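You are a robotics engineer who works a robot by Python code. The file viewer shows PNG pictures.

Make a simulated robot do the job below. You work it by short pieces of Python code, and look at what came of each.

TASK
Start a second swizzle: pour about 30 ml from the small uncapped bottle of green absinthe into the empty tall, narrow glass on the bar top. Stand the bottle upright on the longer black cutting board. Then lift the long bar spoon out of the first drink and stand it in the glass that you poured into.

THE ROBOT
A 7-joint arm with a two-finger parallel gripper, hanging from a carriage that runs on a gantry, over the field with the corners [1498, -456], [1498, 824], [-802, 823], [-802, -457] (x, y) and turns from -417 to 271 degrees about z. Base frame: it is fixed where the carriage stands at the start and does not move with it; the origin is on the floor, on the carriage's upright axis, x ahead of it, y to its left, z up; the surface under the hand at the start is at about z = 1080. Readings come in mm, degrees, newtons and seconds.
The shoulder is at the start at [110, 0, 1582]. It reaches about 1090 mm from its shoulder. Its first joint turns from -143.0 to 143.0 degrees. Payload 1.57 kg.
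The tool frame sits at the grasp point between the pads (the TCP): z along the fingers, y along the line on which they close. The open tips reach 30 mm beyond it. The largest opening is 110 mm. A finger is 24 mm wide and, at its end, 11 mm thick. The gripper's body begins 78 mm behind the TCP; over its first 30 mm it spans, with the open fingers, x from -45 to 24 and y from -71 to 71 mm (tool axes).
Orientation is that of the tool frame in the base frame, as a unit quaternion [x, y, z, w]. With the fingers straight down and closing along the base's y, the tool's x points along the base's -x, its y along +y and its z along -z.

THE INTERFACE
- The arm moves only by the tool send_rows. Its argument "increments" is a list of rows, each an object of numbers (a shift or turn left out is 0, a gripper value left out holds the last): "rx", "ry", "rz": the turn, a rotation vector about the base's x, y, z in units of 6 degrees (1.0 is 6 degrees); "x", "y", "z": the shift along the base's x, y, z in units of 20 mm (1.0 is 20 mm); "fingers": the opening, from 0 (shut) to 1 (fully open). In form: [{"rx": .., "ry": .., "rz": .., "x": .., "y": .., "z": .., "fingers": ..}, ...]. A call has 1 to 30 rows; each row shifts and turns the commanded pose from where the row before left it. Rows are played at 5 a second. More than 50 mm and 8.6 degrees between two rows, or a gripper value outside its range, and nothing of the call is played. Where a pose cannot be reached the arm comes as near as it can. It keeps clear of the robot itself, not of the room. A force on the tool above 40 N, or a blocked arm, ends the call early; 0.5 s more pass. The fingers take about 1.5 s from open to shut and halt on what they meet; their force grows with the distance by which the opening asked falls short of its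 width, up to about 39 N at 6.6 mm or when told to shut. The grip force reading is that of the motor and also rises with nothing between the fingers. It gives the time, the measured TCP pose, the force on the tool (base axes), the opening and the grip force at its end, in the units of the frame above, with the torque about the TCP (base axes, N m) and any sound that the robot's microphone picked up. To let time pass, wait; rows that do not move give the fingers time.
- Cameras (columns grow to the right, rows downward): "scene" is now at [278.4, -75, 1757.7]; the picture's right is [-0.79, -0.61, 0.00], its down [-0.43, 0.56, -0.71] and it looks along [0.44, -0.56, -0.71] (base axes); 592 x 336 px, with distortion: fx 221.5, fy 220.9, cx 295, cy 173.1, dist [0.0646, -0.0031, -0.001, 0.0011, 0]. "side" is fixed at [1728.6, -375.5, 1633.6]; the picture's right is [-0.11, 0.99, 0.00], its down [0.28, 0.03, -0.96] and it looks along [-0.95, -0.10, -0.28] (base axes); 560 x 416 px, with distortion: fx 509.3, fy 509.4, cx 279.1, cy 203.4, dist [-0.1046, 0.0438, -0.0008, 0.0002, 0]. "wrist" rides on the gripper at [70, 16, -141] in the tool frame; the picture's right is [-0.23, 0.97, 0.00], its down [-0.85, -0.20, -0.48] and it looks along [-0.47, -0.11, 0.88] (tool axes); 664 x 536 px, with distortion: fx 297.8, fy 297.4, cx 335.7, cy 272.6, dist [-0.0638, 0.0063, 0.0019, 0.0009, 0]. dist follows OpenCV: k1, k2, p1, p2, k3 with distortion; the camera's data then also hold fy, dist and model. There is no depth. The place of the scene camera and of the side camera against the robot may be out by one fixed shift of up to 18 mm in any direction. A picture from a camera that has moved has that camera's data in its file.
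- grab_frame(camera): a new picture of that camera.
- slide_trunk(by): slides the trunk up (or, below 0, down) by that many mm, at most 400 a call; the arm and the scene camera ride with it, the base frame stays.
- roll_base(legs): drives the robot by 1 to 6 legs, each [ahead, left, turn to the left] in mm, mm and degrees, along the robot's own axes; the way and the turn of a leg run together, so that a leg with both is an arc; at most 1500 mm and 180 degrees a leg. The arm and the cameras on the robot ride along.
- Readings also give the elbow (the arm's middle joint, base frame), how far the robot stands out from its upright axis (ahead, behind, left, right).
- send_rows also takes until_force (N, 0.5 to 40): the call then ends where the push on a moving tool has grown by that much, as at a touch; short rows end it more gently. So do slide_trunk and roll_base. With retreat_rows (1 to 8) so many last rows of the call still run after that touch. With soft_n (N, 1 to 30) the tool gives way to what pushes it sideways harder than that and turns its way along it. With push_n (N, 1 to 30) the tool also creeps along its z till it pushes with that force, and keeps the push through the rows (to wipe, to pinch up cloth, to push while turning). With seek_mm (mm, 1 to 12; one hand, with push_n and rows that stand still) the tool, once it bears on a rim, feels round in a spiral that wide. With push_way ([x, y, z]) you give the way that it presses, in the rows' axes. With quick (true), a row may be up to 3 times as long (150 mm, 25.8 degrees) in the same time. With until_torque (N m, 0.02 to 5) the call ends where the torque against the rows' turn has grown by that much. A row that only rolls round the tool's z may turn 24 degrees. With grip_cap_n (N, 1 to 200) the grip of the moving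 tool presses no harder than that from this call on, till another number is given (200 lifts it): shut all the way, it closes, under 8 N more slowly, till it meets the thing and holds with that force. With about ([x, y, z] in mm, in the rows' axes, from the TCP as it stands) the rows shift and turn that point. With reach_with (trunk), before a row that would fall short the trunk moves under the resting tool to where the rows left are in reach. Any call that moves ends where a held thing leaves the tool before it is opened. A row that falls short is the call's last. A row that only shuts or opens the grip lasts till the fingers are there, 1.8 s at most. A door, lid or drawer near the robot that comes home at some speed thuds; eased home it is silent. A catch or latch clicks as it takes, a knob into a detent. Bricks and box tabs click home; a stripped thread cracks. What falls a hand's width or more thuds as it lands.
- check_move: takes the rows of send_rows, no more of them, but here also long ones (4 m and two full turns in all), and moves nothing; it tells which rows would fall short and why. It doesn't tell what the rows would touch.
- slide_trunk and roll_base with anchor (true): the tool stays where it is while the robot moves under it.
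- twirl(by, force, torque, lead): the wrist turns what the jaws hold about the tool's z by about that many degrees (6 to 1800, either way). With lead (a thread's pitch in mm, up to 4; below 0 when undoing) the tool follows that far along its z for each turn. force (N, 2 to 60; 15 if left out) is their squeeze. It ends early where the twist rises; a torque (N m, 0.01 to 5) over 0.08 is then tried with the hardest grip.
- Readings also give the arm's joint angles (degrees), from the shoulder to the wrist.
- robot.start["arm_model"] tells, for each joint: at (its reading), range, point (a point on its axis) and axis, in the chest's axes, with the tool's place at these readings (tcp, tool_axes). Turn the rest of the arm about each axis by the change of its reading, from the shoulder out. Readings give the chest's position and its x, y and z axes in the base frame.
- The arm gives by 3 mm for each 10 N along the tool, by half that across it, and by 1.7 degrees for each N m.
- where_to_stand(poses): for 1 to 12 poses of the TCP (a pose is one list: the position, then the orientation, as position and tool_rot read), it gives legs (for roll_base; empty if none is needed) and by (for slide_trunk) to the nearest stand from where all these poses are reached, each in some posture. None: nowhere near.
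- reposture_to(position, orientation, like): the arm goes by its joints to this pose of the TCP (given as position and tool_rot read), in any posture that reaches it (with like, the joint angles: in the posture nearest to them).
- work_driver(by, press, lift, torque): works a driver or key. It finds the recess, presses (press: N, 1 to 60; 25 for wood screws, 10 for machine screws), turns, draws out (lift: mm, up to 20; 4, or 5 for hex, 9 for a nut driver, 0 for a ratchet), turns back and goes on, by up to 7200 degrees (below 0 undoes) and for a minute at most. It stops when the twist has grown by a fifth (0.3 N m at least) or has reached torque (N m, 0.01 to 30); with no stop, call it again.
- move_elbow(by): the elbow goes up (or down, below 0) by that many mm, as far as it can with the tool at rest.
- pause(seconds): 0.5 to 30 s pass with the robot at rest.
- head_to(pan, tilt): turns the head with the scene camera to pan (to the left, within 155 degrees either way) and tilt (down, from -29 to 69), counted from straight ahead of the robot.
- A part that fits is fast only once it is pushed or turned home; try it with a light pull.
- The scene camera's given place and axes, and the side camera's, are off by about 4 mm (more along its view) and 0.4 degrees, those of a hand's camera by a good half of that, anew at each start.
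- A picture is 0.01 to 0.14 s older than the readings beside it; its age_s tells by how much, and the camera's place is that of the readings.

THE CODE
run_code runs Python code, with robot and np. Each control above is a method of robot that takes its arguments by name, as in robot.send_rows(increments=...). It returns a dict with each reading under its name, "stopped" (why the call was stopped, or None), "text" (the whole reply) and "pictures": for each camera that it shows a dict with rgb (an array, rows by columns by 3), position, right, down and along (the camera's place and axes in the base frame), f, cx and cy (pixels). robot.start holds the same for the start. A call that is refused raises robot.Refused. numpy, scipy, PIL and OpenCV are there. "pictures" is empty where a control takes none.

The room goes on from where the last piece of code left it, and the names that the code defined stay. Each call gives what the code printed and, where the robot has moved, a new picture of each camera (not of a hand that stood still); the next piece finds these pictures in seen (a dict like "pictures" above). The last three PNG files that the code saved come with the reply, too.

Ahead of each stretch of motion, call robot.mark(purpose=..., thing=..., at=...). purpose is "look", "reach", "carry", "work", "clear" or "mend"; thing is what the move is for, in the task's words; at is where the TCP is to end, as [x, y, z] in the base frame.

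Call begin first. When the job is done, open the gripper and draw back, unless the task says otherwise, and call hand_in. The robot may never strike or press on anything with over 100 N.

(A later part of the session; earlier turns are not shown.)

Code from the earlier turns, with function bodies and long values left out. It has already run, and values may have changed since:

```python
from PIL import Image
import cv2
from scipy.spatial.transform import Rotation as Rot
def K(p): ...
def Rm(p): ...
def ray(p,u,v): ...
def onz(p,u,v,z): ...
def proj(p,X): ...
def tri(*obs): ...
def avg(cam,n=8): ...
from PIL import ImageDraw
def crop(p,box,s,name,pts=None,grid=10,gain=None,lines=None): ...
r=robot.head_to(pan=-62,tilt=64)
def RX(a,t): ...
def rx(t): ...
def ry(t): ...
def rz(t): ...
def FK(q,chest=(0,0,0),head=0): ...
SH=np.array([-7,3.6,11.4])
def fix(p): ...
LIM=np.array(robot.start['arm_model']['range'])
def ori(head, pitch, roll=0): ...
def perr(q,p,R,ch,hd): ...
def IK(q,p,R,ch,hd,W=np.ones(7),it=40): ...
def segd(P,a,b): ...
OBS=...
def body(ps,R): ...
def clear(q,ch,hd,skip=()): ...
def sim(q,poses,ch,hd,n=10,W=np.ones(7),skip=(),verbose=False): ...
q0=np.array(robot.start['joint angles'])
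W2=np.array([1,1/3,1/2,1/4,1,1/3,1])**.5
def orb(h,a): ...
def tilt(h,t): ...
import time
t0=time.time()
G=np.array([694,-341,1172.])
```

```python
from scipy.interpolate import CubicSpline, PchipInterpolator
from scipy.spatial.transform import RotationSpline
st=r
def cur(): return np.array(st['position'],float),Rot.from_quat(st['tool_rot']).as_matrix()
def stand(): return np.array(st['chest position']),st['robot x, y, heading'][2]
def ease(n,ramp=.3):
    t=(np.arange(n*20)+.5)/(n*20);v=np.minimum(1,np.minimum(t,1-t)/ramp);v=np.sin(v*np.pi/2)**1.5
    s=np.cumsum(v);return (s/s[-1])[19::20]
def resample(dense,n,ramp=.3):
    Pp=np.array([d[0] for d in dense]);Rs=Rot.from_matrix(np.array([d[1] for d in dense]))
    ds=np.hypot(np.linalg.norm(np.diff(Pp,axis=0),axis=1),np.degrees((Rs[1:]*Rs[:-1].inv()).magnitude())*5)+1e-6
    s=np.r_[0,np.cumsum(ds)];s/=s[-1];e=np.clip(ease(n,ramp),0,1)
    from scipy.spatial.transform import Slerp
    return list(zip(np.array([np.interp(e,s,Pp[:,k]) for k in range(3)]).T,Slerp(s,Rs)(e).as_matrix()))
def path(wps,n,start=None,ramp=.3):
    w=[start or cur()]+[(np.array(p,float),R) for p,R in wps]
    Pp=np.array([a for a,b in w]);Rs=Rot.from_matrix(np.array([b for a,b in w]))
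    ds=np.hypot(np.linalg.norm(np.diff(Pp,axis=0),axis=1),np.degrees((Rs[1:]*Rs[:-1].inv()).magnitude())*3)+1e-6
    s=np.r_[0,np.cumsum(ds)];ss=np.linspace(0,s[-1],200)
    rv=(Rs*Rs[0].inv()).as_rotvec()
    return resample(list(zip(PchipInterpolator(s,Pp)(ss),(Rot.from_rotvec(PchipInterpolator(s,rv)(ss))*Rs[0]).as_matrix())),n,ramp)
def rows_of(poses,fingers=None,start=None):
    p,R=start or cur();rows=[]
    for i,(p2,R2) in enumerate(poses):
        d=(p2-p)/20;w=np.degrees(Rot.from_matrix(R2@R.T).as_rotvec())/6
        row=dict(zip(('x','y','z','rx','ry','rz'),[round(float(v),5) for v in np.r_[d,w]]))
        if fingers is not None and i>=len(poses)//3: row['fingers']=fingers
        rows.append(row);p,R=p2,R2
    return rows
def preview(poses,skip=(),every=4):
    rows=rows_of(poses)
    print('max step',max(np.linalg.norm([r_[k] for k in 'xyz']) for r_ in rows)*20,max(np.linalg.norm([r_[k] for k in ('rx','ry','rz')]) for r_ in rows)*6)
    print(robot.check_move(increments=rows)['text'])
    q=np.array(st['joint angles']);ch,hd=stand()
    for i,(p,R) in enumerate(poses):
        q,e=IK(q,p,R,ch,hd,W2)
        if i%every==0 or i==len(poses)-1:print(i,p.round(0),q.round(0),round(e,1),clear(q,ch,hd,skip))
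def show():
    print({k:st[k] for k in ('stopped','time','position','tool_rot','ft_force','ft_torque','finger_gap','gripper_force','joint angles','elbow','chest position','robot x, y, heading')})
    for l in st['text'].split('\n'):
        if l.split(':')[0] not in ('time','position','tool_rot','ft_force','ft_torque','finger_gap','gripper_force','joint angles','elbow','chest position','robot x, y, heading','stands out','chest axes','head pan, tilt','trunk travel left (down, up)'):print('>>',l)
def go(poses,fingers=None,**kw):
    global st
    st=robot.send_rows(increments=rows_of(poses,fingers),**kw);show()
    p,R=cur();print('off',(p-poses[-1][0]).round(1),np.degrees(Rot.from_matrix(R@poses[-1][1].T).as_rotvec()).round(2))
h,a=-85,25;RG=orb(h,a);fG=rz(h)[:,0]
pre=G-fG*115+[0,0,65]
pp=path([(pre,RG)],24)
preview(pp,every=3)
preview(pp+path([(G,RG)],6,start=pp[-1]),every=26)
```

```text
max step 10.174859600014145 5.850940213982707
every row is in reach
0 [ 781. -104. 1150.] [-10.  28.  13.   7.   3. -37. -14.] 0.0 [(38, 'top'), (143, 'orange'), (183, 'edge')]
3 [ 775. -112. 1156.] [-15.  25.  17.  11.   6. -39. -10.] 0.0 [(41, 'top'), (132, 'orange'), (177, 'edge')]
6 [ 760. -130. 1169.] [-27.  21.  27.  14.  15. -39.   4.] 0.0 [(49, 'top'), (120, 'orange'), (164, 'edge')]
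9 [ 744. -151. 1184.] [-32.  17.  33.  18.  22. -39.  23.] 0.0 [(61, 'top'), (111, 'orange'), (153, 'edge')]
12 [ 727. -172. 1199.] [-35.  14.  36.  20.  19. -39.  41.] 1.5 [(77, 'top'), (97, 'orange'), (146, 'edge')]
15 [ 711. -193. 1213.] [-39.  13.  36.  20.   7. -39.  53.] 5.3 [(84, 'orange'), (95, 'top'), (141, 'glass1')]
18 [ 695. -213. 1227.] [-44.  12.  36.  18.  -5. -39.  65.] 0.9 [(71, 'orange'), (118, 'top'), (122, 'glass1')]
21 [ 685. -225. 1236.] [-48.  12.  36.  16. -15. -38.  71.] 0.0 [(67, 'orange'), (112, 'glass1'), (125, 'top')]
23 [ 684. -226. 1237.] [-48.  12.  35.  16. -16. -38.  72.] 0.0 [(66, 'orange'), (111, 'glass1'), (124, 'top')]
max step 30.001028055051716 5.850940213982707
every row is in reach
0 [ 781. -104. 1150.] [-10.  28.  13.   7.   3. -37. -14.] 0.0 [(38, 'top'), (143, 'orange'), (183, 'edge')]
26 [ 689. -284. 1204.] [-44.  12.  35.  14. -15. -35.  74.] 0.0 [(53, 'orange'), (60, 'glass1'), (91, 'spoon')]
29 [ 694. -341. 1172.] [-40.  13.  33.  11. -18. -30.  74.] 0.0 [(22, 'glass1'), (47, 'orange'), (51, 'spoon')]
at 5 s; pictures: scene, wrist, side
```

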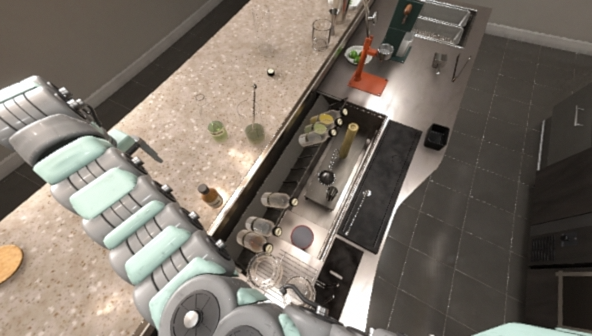

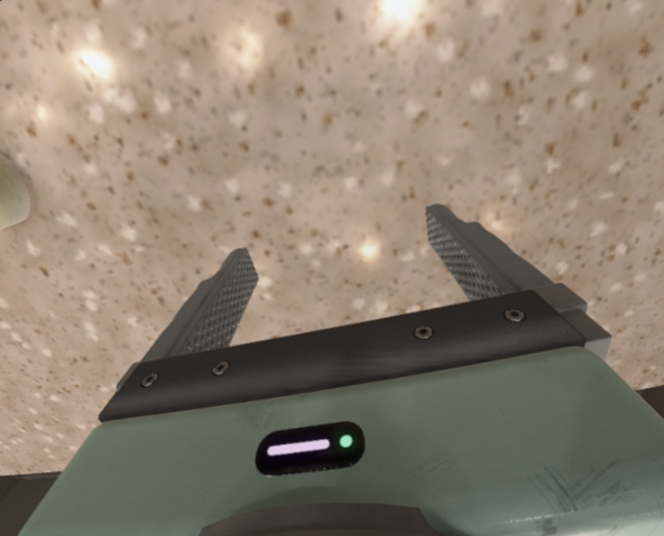

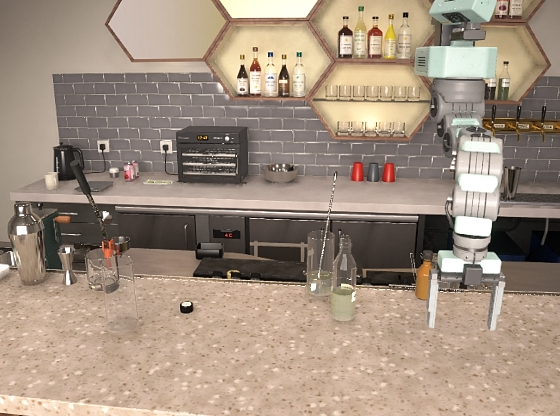

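```python
robot.mark(purpose="reach",thing="small uncapped bottle of green absinthe",at=G.tolist())
go(pp,fingers=0.8)
W1=avg('wrist');D1=fix(avg('side'));S3=fix(avg('scene'))
crop(W1,(180,60,520,380),3.5,'a.png',grid=20)
crop(D1,(290,130,560,340),4,'b.png',grid=20)
```

```text
{'stopped': None, 'time': 8.6, 'position': [718.5, -185.9, 1206.7], 'tool_rot': [0.413, 0.823, -0.264, 0.286], 'ft_force': [-0.5, 1.4, -0.2], 'ft_torque': [0.05, -0.04, 0.01], 'finger_gap': 88.1, 'gripper_force': 0.1, 'joint angles': [-35.5, 13.0, 35.4, 20.7, 11.5, -39.5, 49.6], 'elbow': [451.6, -38.5, 1308.9], 'chest position': [0.6, -0.4, 1496.4], 'robot x, y, heading': [-0.7, 0.1, -0.2]}
>> out of reach, approached as far as the arm can: row 16 (row 16: joint 3, 6 at its end (1 is at the shoulder); short by 12.0 mm and 6.0 degrees)
>> joints allow a turn about the tool's z of: [120.0, -220.0]
off [ 34.5  40.5 -30.3] [15.73 17.3  24.59]
at 9 s; pictures: scene, wrist, side, a.png, b.png
```

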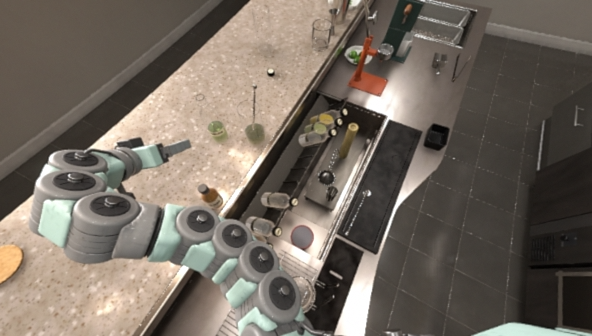

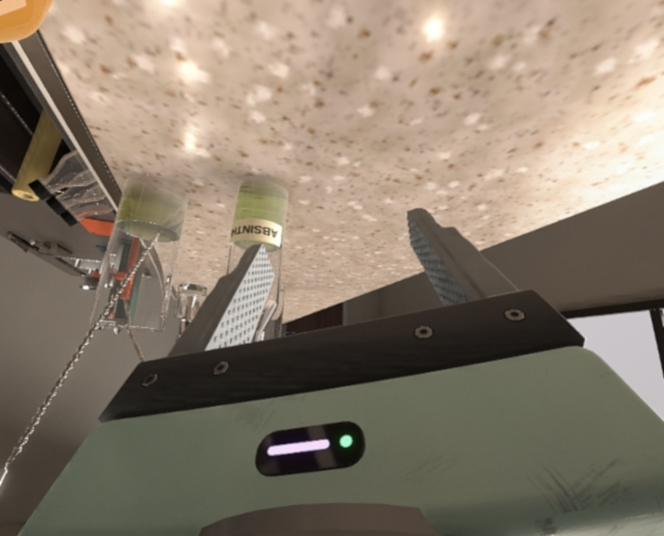

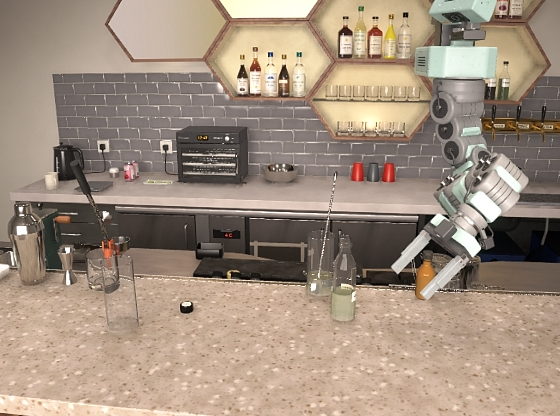

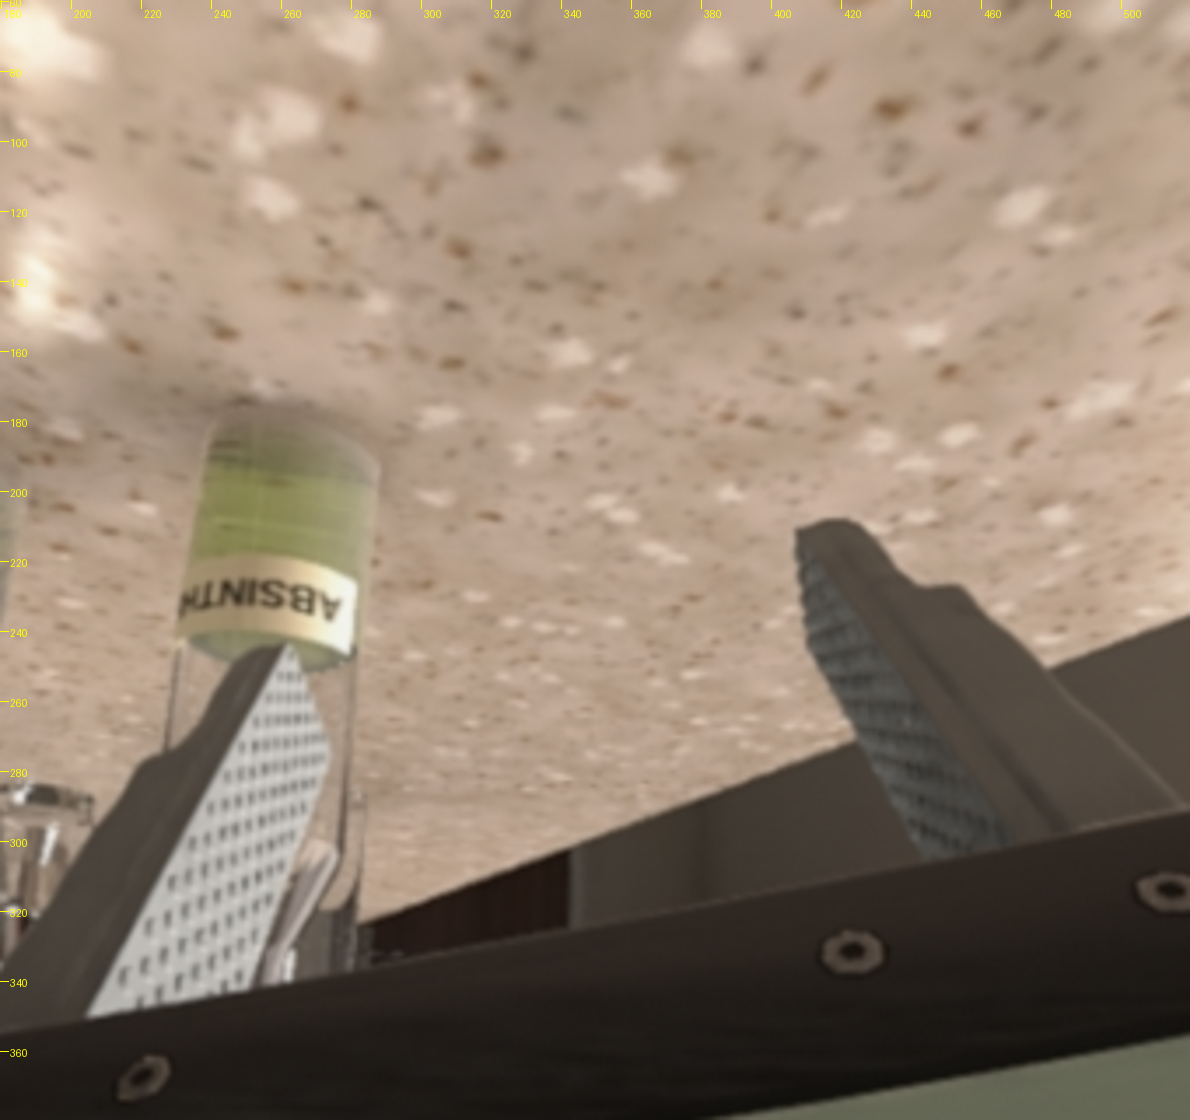

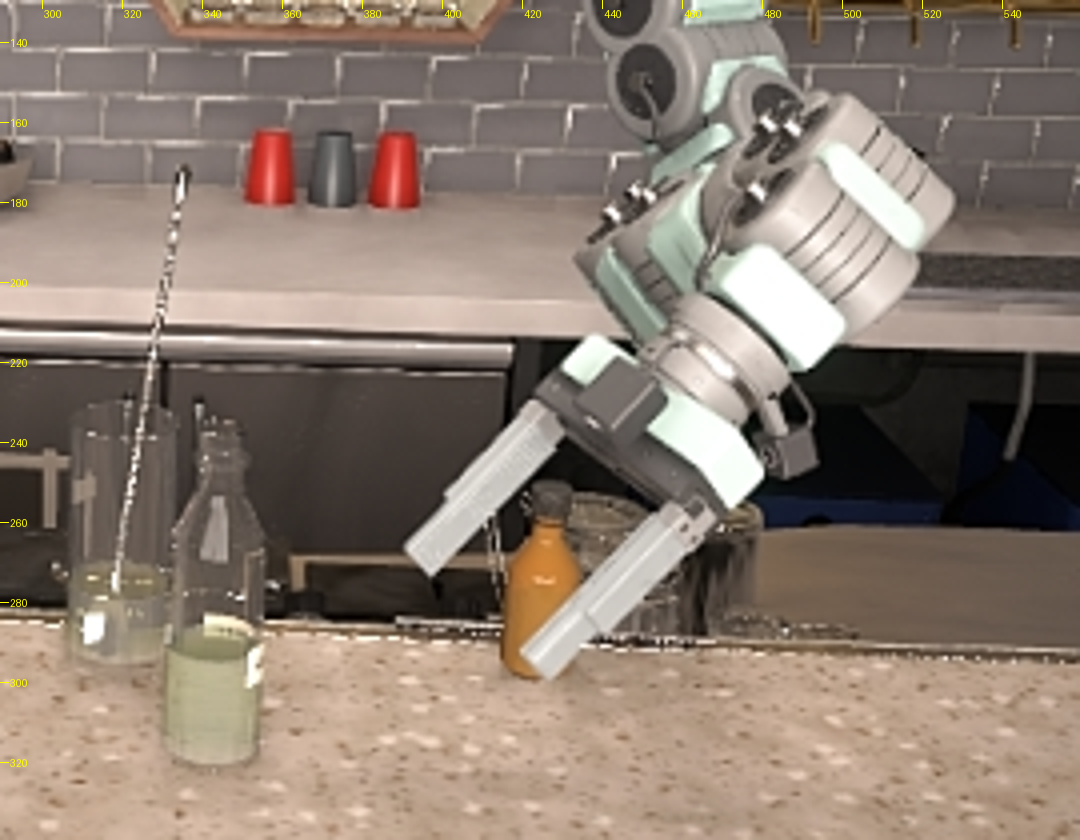

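```python
LIM=np.array(robot.start['arm_model']['range'])+np.array([1.,-1.])
def circ(c,r,n=48,R=np.eye(3)):
    t=np.linspace(0,2*np.pi,n,endpoint=False);return np.array(c)+np.c_[r*np.cos(t),r*np.sin(t),0*t]@R.T
def rect(p,target,up=(0,0,1),size=(600,1000),mmpp=.25):
    # virtual pinhole view with its plane through target, parallel to 'up'
    o=np.array(p['position'],float);target=np.array(target,float);up=np.array(up,float)
    d=target-o;d-=up*(d@up);dist=np.linalg.norm(d);d/=dist;rt=np.cross(d,up)
    uu,vv=np.meshgrid((np.arange(size[0])-size[0]/2)*mmpp,(size[1]/2-np.arange(size[1]))*mmpp)
    X=target+uu[...,None]*rt+vv[...,None]*up
    m=proj(p,X.reshape(-1,3)).reshape(size[1],size[0],2).astype(np.float32)
    return cv2.remap(p['rgb'],m[...,0],m[...,1],cv2.INTER_CUBIC),dist,rt
def rectshow(p,target,name,up=(0,0,1),size=(600,1000),mmpp=.25,z0=0,gain=1,step=10):
    a_,dist,rt=rect(p,target,up,size,mmpp)
    if gain!=1:a_=np.clip((a_-a_.mean((0,1)))*gain+140,0,255).astype(np.uint8)
    im=Image.fromarray(a_);d=ImageDraw.Draw(im)
    for k in range(-300,301,step):
        x=size[0]/2+k/mmpp;d.line([x,0,x,10],fill='yellow');d.text((x+2,10),str(k),fill='yellow')
    for k in range(int(z0//step)*step-300,int(z0)+301,step):
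        y=size[1]/2-(k-z0)/mmpp;d.line([0,y,10,y],fill='yellow');d.text((12,y-5),str(k),fill='yellow')
    print(name,'dist',round(dist,1),'right',rt.round(3),'cam h',round((np.array(p['position'])-target)@np.array(up)+z0,1))
    if name:im.save(name)
    return im
rectshow(W1,(694,-341,1160),'a.png',z0=1160,mmpp=.2)
rectshow(W1,(580,-397,1170),'b.png',z0=1170,mmpp=.25)
rectshow(D1,(694,-341,1180),'c.png',z0=1180,mmpp=.25)
for bk,up in ((85,45),(80,35),(95,40)):
    pp=path([(G-fG*bk+[0,0,up],RG)],10);preview(pp,every=2)
```

```text
a.png dist 295.6 right [-0.994 -0.111  0.   ] cam h 1253.7
b.png dist 359.1 right [-0.974  0.226  0.   ] cam h 1253.7
c.png dist 1028.1 right [ 0.03  1.   -0.  ] cam h 1645.0
max step 10.628550697061193 4.623058567182553
every row is in reach
0 [ 718. -187. 1207.] [-40.  14.  35.  18.   6. -38.  48.] 11.3 [(85, 'top'), (92, 'orange'), (147, 'edge')]
2 [ 711. -202. 1209.] [-40.  13.  35.  19.   2. -38.  53.] 9.0 [(82, 'orange'), (91, 'top'), (135, 'glass1')]
4 [ 703. -221. 1212.] [-41.  12.  35.  18.  -3. -38.  61.] 4.3 [(70, 'orange'), (98, 'top'), (116, 'glass1')]
6 [ 694. -240. 1215.] [-42.  12.  35.  18.  -8. -38.  68.] 0.0 [(59, 'orange'), (98, 'glass1'), (107, 'top')]
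8 [ 687. -255. 1217.] [-44.  12.  34.  16. -15. -37.  73.] 0.0 [(53, 'orange'), (85, 'glass1'), (105, 'top')]
9 [ 687. -256. 1217.] [-45.  12.  34.  16. -16. -37.  73.] 0.1 [(53, 'orange'), (84, 'glass1'), (104, 'top')]
max step 11.134338311727374 4.623058567182553
every row is in reach
0 [ 718. -187. 1207.] [-40.  14.  35.  18.   6. -38.  48.] 11.3 [(85, 'top'), (92, 'orange'), (147, 'edge')]
2 [ 711. -203. 1207.] [-40.  13.  35.  19.   3. -38.  54.] 8.3 [(80, 'orange'), (88, 'top'), (134, 'glass1')]
4 [ 703. -224. 1207.] [-40.  12.  35.  19.  -2. -38.  61.] 2.7 [(65, 'orange'), (94, 'top'), (113, 'glass1')]
6 [ 694. -244. 1207.] [-42.  11.  35.  17.  -8. -37.  68.] 0.0 [(54, 'orange'), (94, 'glass1'), (99, 'top')]
8 [ 688. -260. 1207.] [-44.  12.  34.  16. -15. -36.  73.] 0.0 [(47, 'orange'), (81, 'glass1'), (95, 'top')]
9 [ 687. -261. 1207.] [-44.  12.  34.  15. -15. -36.  74.] 0.1 [(47, 'orange'), (79, 'glass1'), (94, 'top')]
max step 9.399733830274132 4.623058567182553
every row is in reach
0 [ 718. -187. 1207.] [-40.  14.  35.  18.   6. -38.  48.] 11.4 [(85, 'top'), (92, 'orange'), (147, 'edge')]
2 [ 711. -200. 1208.] [-40.  13.  35.  19.   2. -38.  54.] 9.4 [(81, 'orange'), (89, 'top'), (137, 'glass1')]
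4 [ 702. -216. 1209.] [-42.  12.  35.  18.  -3. -38.  61.] 5.2 [(68, 'orange'), (96, 'top'), (120, 'glass1')]
6 [ 693. -233. 1211.] [-43.  11.  35.  18.  -8. -38.  68.] 0.0 [(55, 'orange'), (103, 'top'), (104, 'glass1')]
8 [ 686. -245. 1212.] [-46.  12.  34.  16. -15. -37.  74.] 0.0 [(48, 'orange'), (94, 'glass1'), (100, 'top')]
9 [ 686. -246. 1212.] [-46.  12.  34.  16. -15. -37.  74.] 0.1 [(47, 'orange'), (93, 'glass1'), (99, 'top')]
at 9 s; pictures: scene, wrist, side, a.png, b.png, c.png
```

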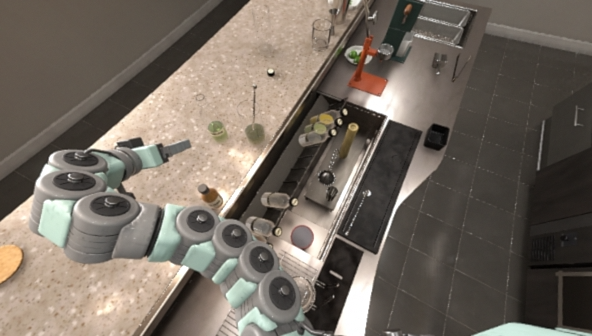

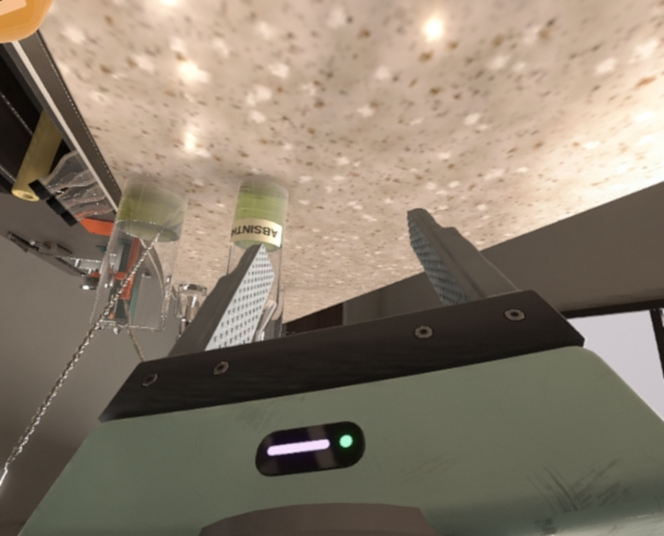

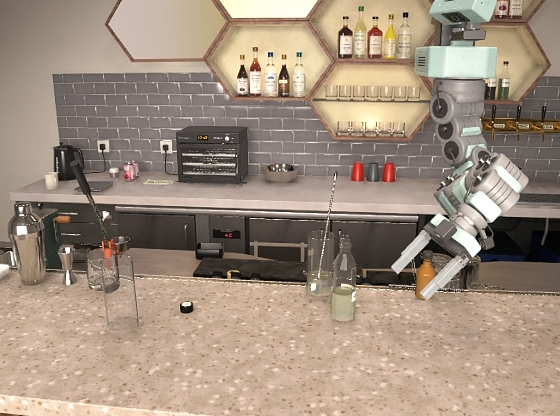

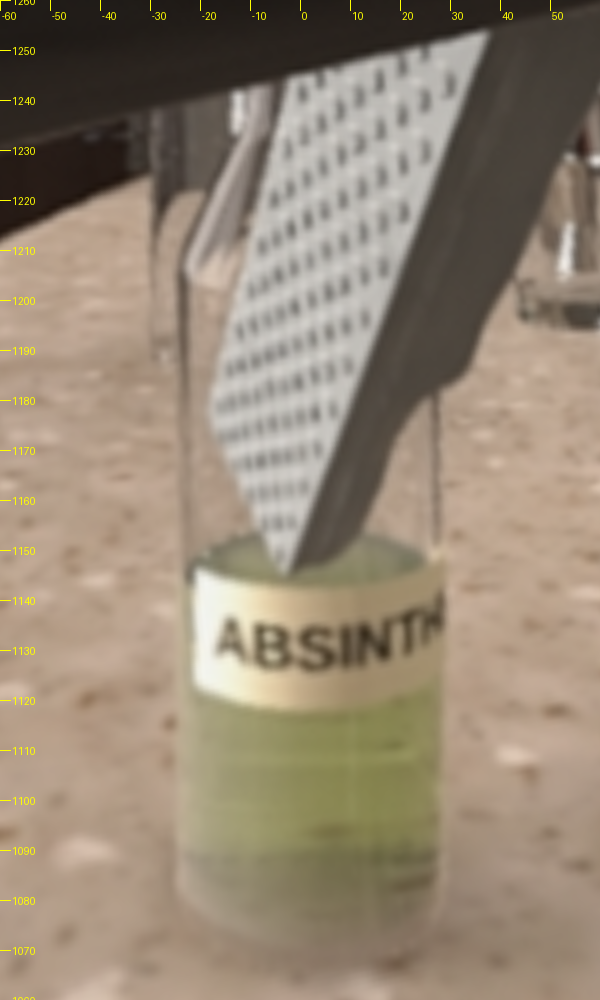

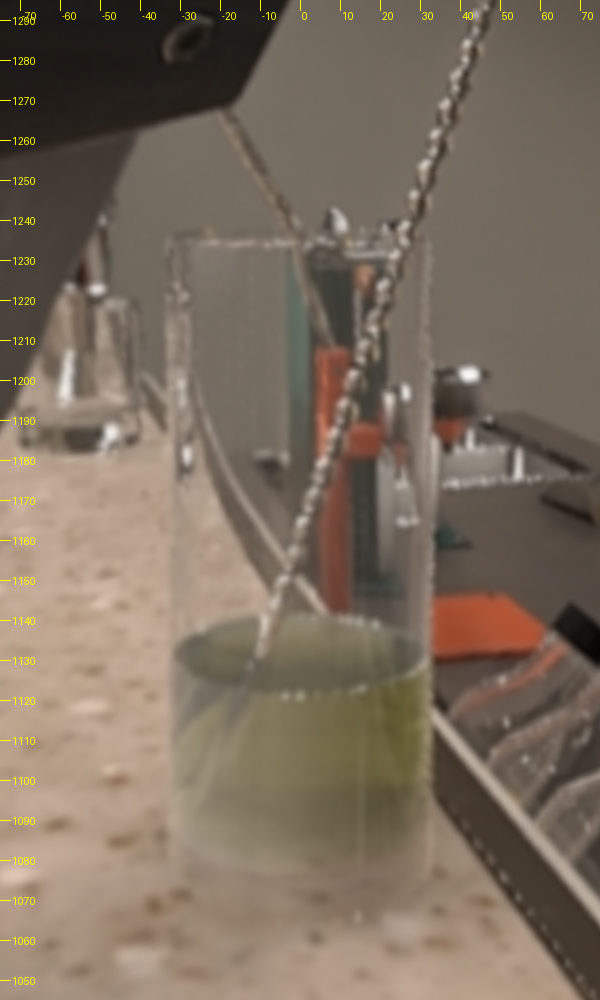

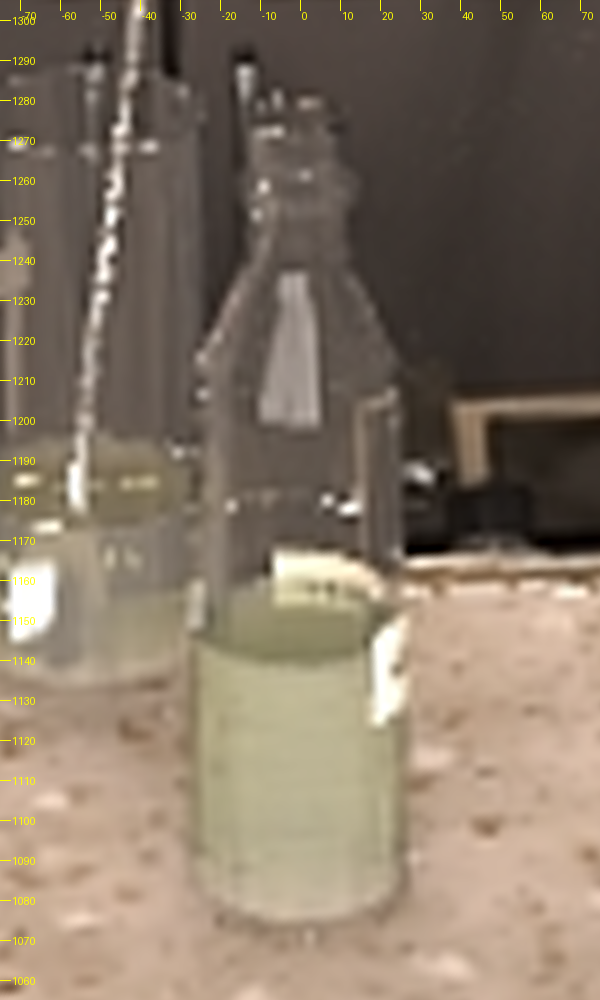

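```python
G=np.array([692.3,-342,1170.])
p,R=cur();pre=G-fG*85+[0,0,50]
Rmid=Rot.from_rotvec(Rot.from_matrix(RG@R.T).as_rotvec()*.35).as_matrix()@R
pp=path([((707,-226,1210),Rmid),(pre,RG)],10);preview(pp,every=2)
go(pp)
W2p=avg('wrist');D2=fix(avg('side'));S4=fix(avg('scene'))
rectshow(W2p,(692.3,-342,1175),'a.png',z0=1175,mmpp=.2,size=(600,1150))
rectshow(W2p,(791,-814,1160),'b.png',z0=1160,mmpp=.25)
```

```text
max step 14.517458314732643 4.888486943216684
every row is in reach
0 [ 718. -188. 1207.] [-40.  14.  35.  18.   6. -38.  48.] 11.1 [(85, 'top'), (92, 'orange'), (147, 'edge')]
2 [ 712. -212. 1208.] [-38.  13.  35.  19.   4. -38.  52.] 7.0 [(82, 'orange'), (90, 'top'), (126, 'glass1')]
4 [ 703. -234. 1211.] [-38.  12.  35.  19.  -1. -38.  60.] 2.1 [(71, 'orange'), (98, 'top'), (104, 'glass1')]
6 [ 693. -249. 1216.] [-40.  12.  35.  18.  -8. -38.  67.] 0.0 [(61, 'orange'), (89, 'glass1'), (107, 'top')]
8 [ 686. -257. 1220.] [-44.  12.  34.  16. -15. -37.  72.] 0.0 [(55, 'orange'), (83, 'glass1'), (108, 'top')]
9 [ 685. -257. 1220.] [-44.  12.  34.  16. -15. -37.  73.] 0.1 [(54, 'orange'), (82, 'glass1'), (107, 'top')]
{'stopped': None, 'time': 11.1, 'position': [685.8, -258.9, 1220.3], 'tool_rot': [0.569, 0.621, -0.363, 0.399], 'ft_force': [0.7, -0.4, -0.3], 'ft_torque': [-0.03, -0.02, -0.02], 'finger_gap': 88.1, 'gripper_force': 0.1, 'joint angles': [-38.2, 12.4, 30.9, 17.6, -20.8, -37.4, 70.5], 'elbow': [458.5, -14.4, 1262.9], 'chest position': [0.6, -0.3, 1496.2], 'robot x, y, heading': [-0.7, 0.1, -0.2]}
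>> joints allow a turn about the tool's z of: [110.0, -240.0]
off [ 0.9 -1.6  0.3] [-0.26 -0.21  0.12]
a.png dist 240.9 right [-1.    -0.014  0.   ] cam h 1215.2
b.png dist 720.2 right [-0.99  -0.142  0.   ] cam h 1215.2
at 11 s; pictures: scene, wrist, side, a.png, b.png
```

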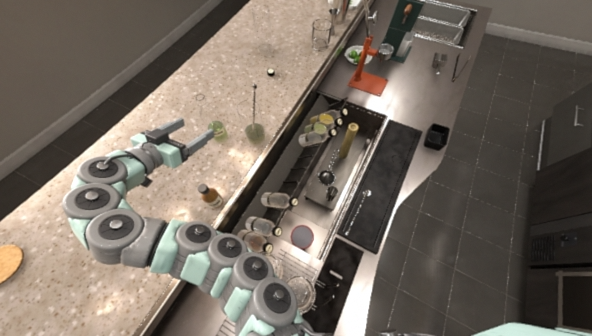

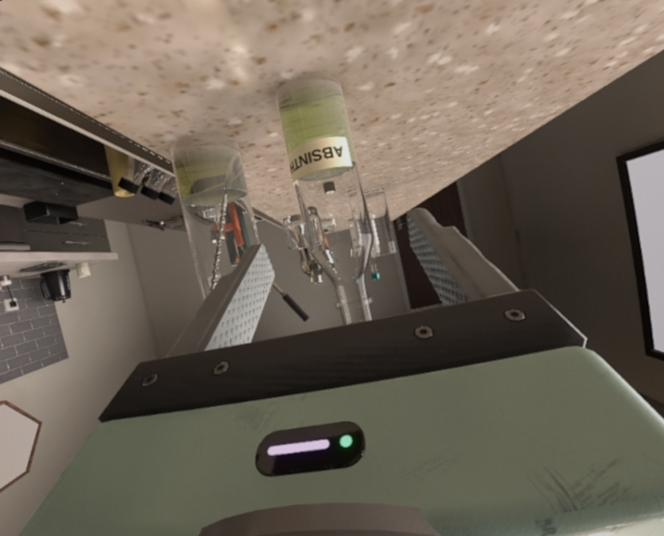

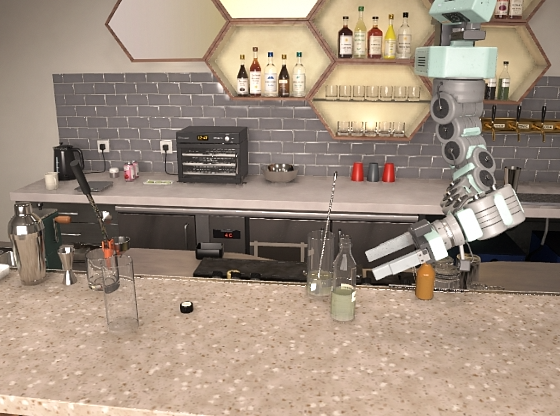

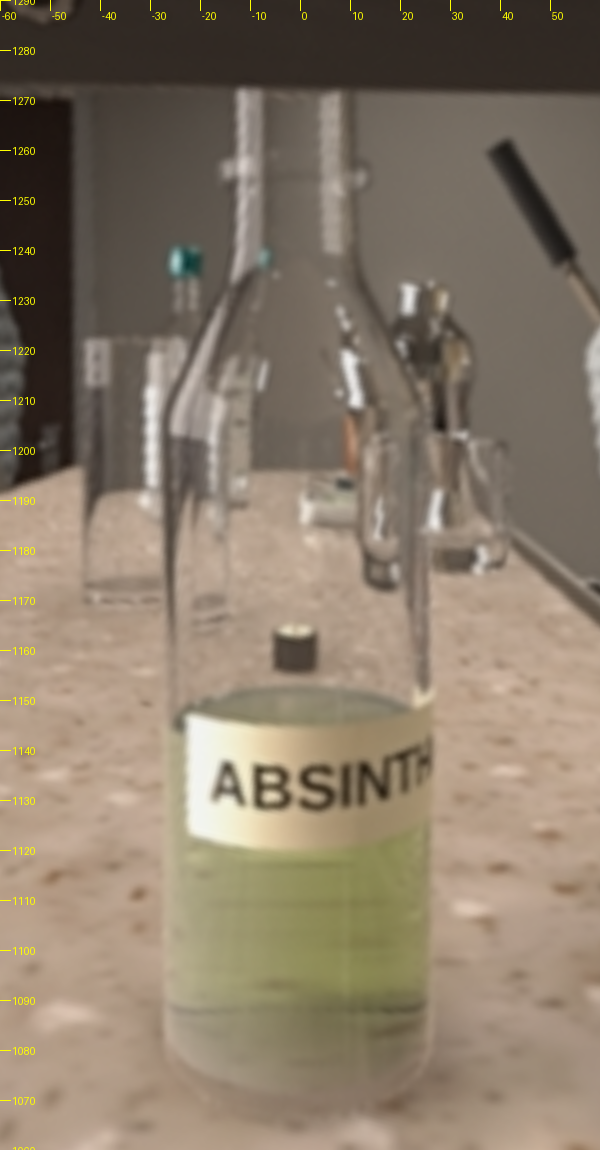

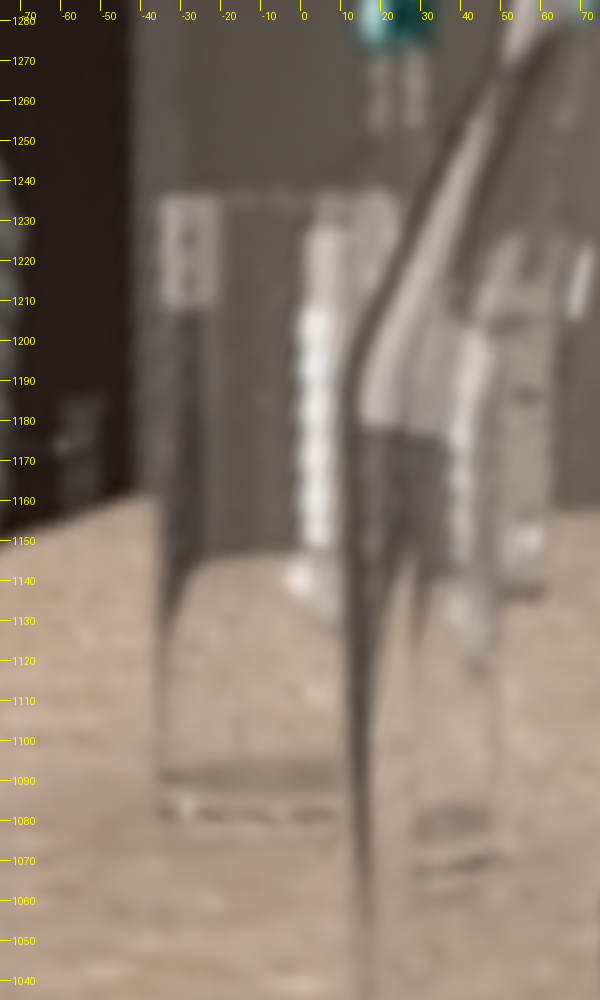

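```python
G=np.array([692.8,-342,1168.])
pp=path([(G,RG)],9);preview(pp,every=2)
go(pp)
W3=avg('wrist');D3=fix(avg('side'))
rectshow(W3,(692.8,-342,1140),'a.png',z0=1140,mmpp=.15,size=(700,1100))
crop(D3,(290,180,520,340),5,'b.png',grid=20)
```

```text
max step 14.904164719970051 0.05328624963346548
every row is in reach
0 [ 686. -261. 1219.] [-38.  12.  31.  18. -21. -37.  71.] 0.0 [(54, 'orange'), (79, 'glass1'), (106, 'top')]
2 [ 688. -282. 1206.] [-36.  12.  31.  17. -20. -36.  71.] 0.0 [(52, 'orange'), (62, 'glass1'), (92, 'spoon')]
4 [ 690. -307. 1190.] [-35.  12.  30.  16. -20. -34.  72.] 0.0 [(42, 'glass1'), (56, 'orange'), (73, 'spoon')]
6 [ 692. -332. 1175.] [-33.  13.  30.  14. -21. -32.  73.] 0.0 [(25, 'glass1'), (43, 'orange'), (55, 'spoon')]
8 [ 693. -342. 1168.] [-33.  13.  29.  14. -21. -31.  73.] 0.0 [(20, 'glass1'), (37, 'orange'), (48, 'spoon')]
{'stopped': None, 'time': 13.1, 'position': [690.5, -341.9, 1166.9], 'tool_rot': [0.57, 0.623, -0.364, 0.393], 'ft_force': [-0.4, 0.1, -0.2], 'ft_torque': [0.01, 0.02, -0.01], 'finger_gap': 88.1, 'gripper_force': 0.1, 'joint angles': [-33.8, 13.3, 30.0, 13.2, -20.9, -31.1, 73.5], 'elbow': [459.4, -53.3, 1245.4], 'chest position': [0.6, -0.4, 1496.2], 'robot x, y, heading': [-0.7, 0.1, -0.2]}
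>> joints allow a turn about the tool's z of: [110.0, -240.0]
off [-2.3  0.1 -1.1] [ 0.19  0.33 -0.11]
a.png dist 158.8 right [-1.     0.025  0.   ] cam h 1164.2
at 13 s; pictures: scene, wrist, side, a.png, b.png
```

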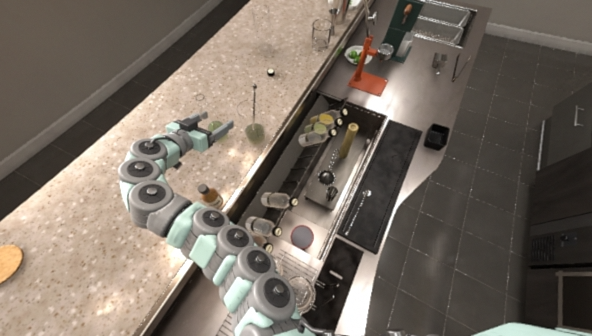

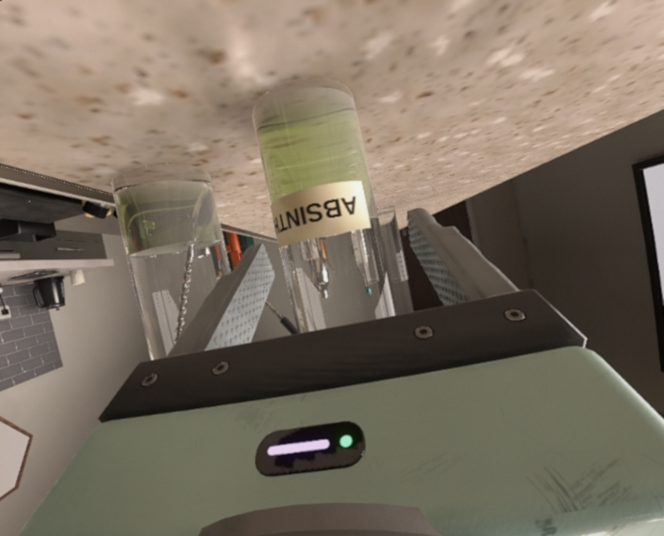

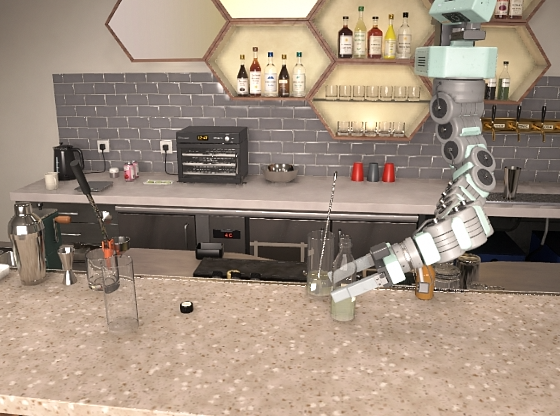

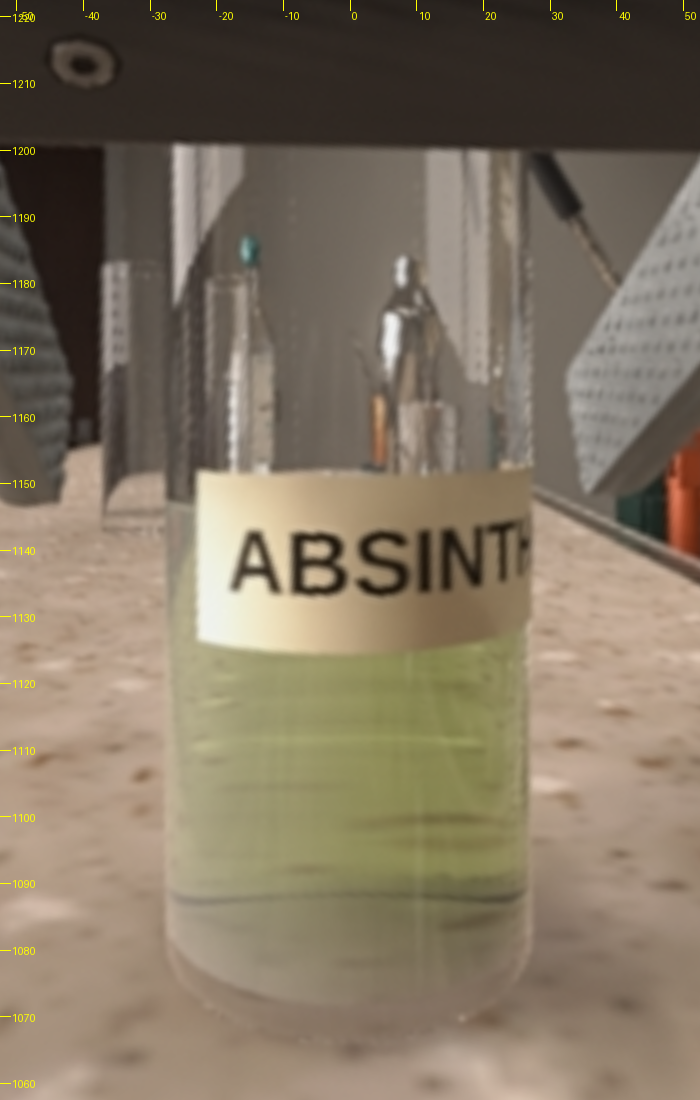

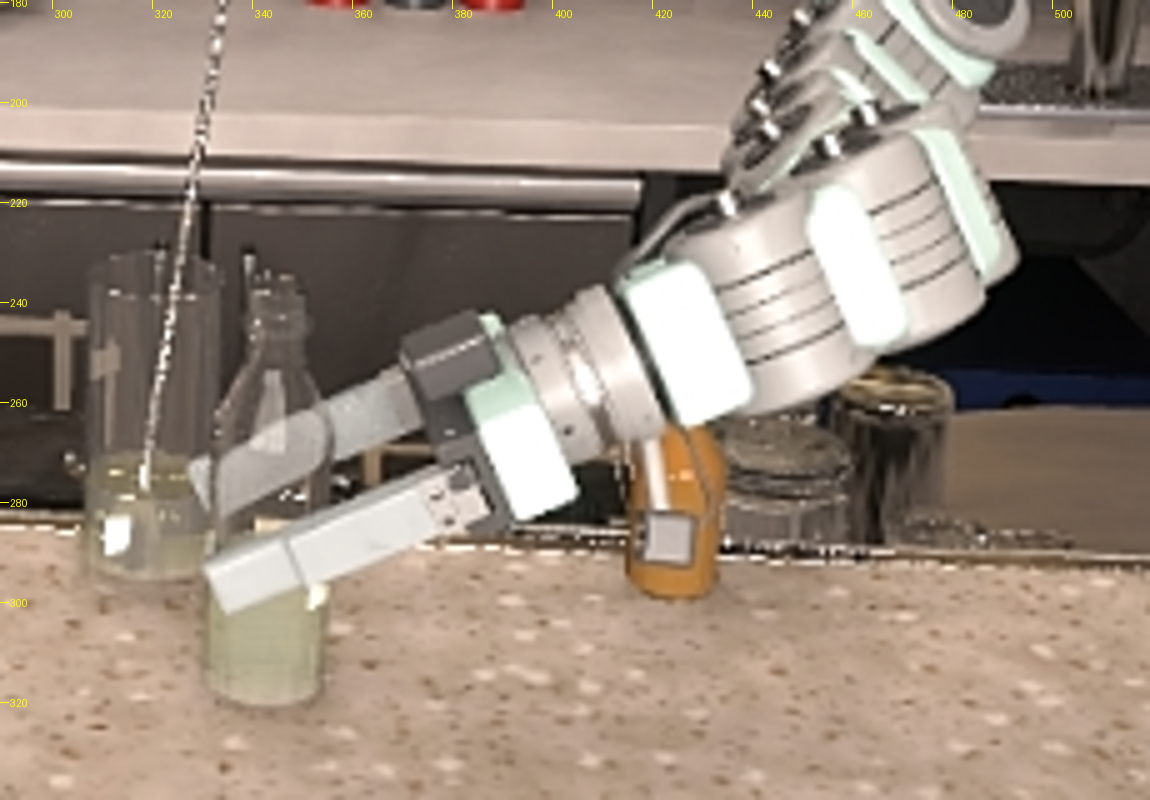

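```python
st=robot.send_rows(increments=[{'x':0.09,'fingers':0.55},{'fingers':0.55},{'fingers':0.0},{},{},{}]);show();print(st['text'])
W4=avg('wrist');D4=fix(avg('side'))
pG,RGm=cur()
rectshow(W4,(692.8,-342,1140),'a.png',z0=1140,mmpp=.15,size=(700,1100))
```

```text
{'stopped': None, 'time': 14.8, 'position': [692.9, -339.8, 1167.0], 'tool_rot': [0.569, 0.624, -0.363, 0.394], 'ft_force': [1.2, 0.0, 0.4], 'ft_torque': [0.0, -0.04, 0.02], 'finger_gap': 52.6, 'gripper_force': 39.3, 'joint angles': [-33.7, 13.2, 30.0, 13.3, -20.6, -31.1, 73.3], 'elbow': [460.9, -50.5, 1247.9], 'chest position': [0.6, -0.4, 1496.2], 'robot x, y, heading': [-0.7, 0.1, -0.2]}
>> mean force: [-0.45, 0.24, 0.06]
>> joints allow a turn about the tool's z of: [110.0, -240.0]
time: 14.8
position: [692.9, -339.8, 1167.0]
tool_rot: [0.569, 0.624, -0.363, 0.394]
ft_force: [1.2, 0.0, 0.4]
mean force: [-0.45, 0.24, 0.06]
ft_torque: [0.0, -0.04, 0.02]
finger_gap: 52.6
gripper_force: 39.3
joint angles: [-33.7, 13.2, 30.0, 13.3, -20.6, -31.1, 73.3]
elbow: [460.9, -50.5, 1247.9]
joints allow a turn about the tool's z of: [110.0, -240.0]
trunk travel left (down, up): [-435.0, 160.0]
robot x, y, heading: [-0.7, 0.1, -0.2]
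stands out: [744.0, 140.0, 134.0, 375.0]
chest position: [0.6, -0.4, 1496.2]
chest axes: [[1.0, 0.0, 0.0], [0.0, 1.0, 0.0], [0.0, 0.0, 1.0]]
head pan, tilt: [-61.9, 64.1]
a.png dist 159.7 right [-1.     0.017  0.   ] cam h 1164.2
at 15 s; pictures: scene, wrist, side, a.png
```

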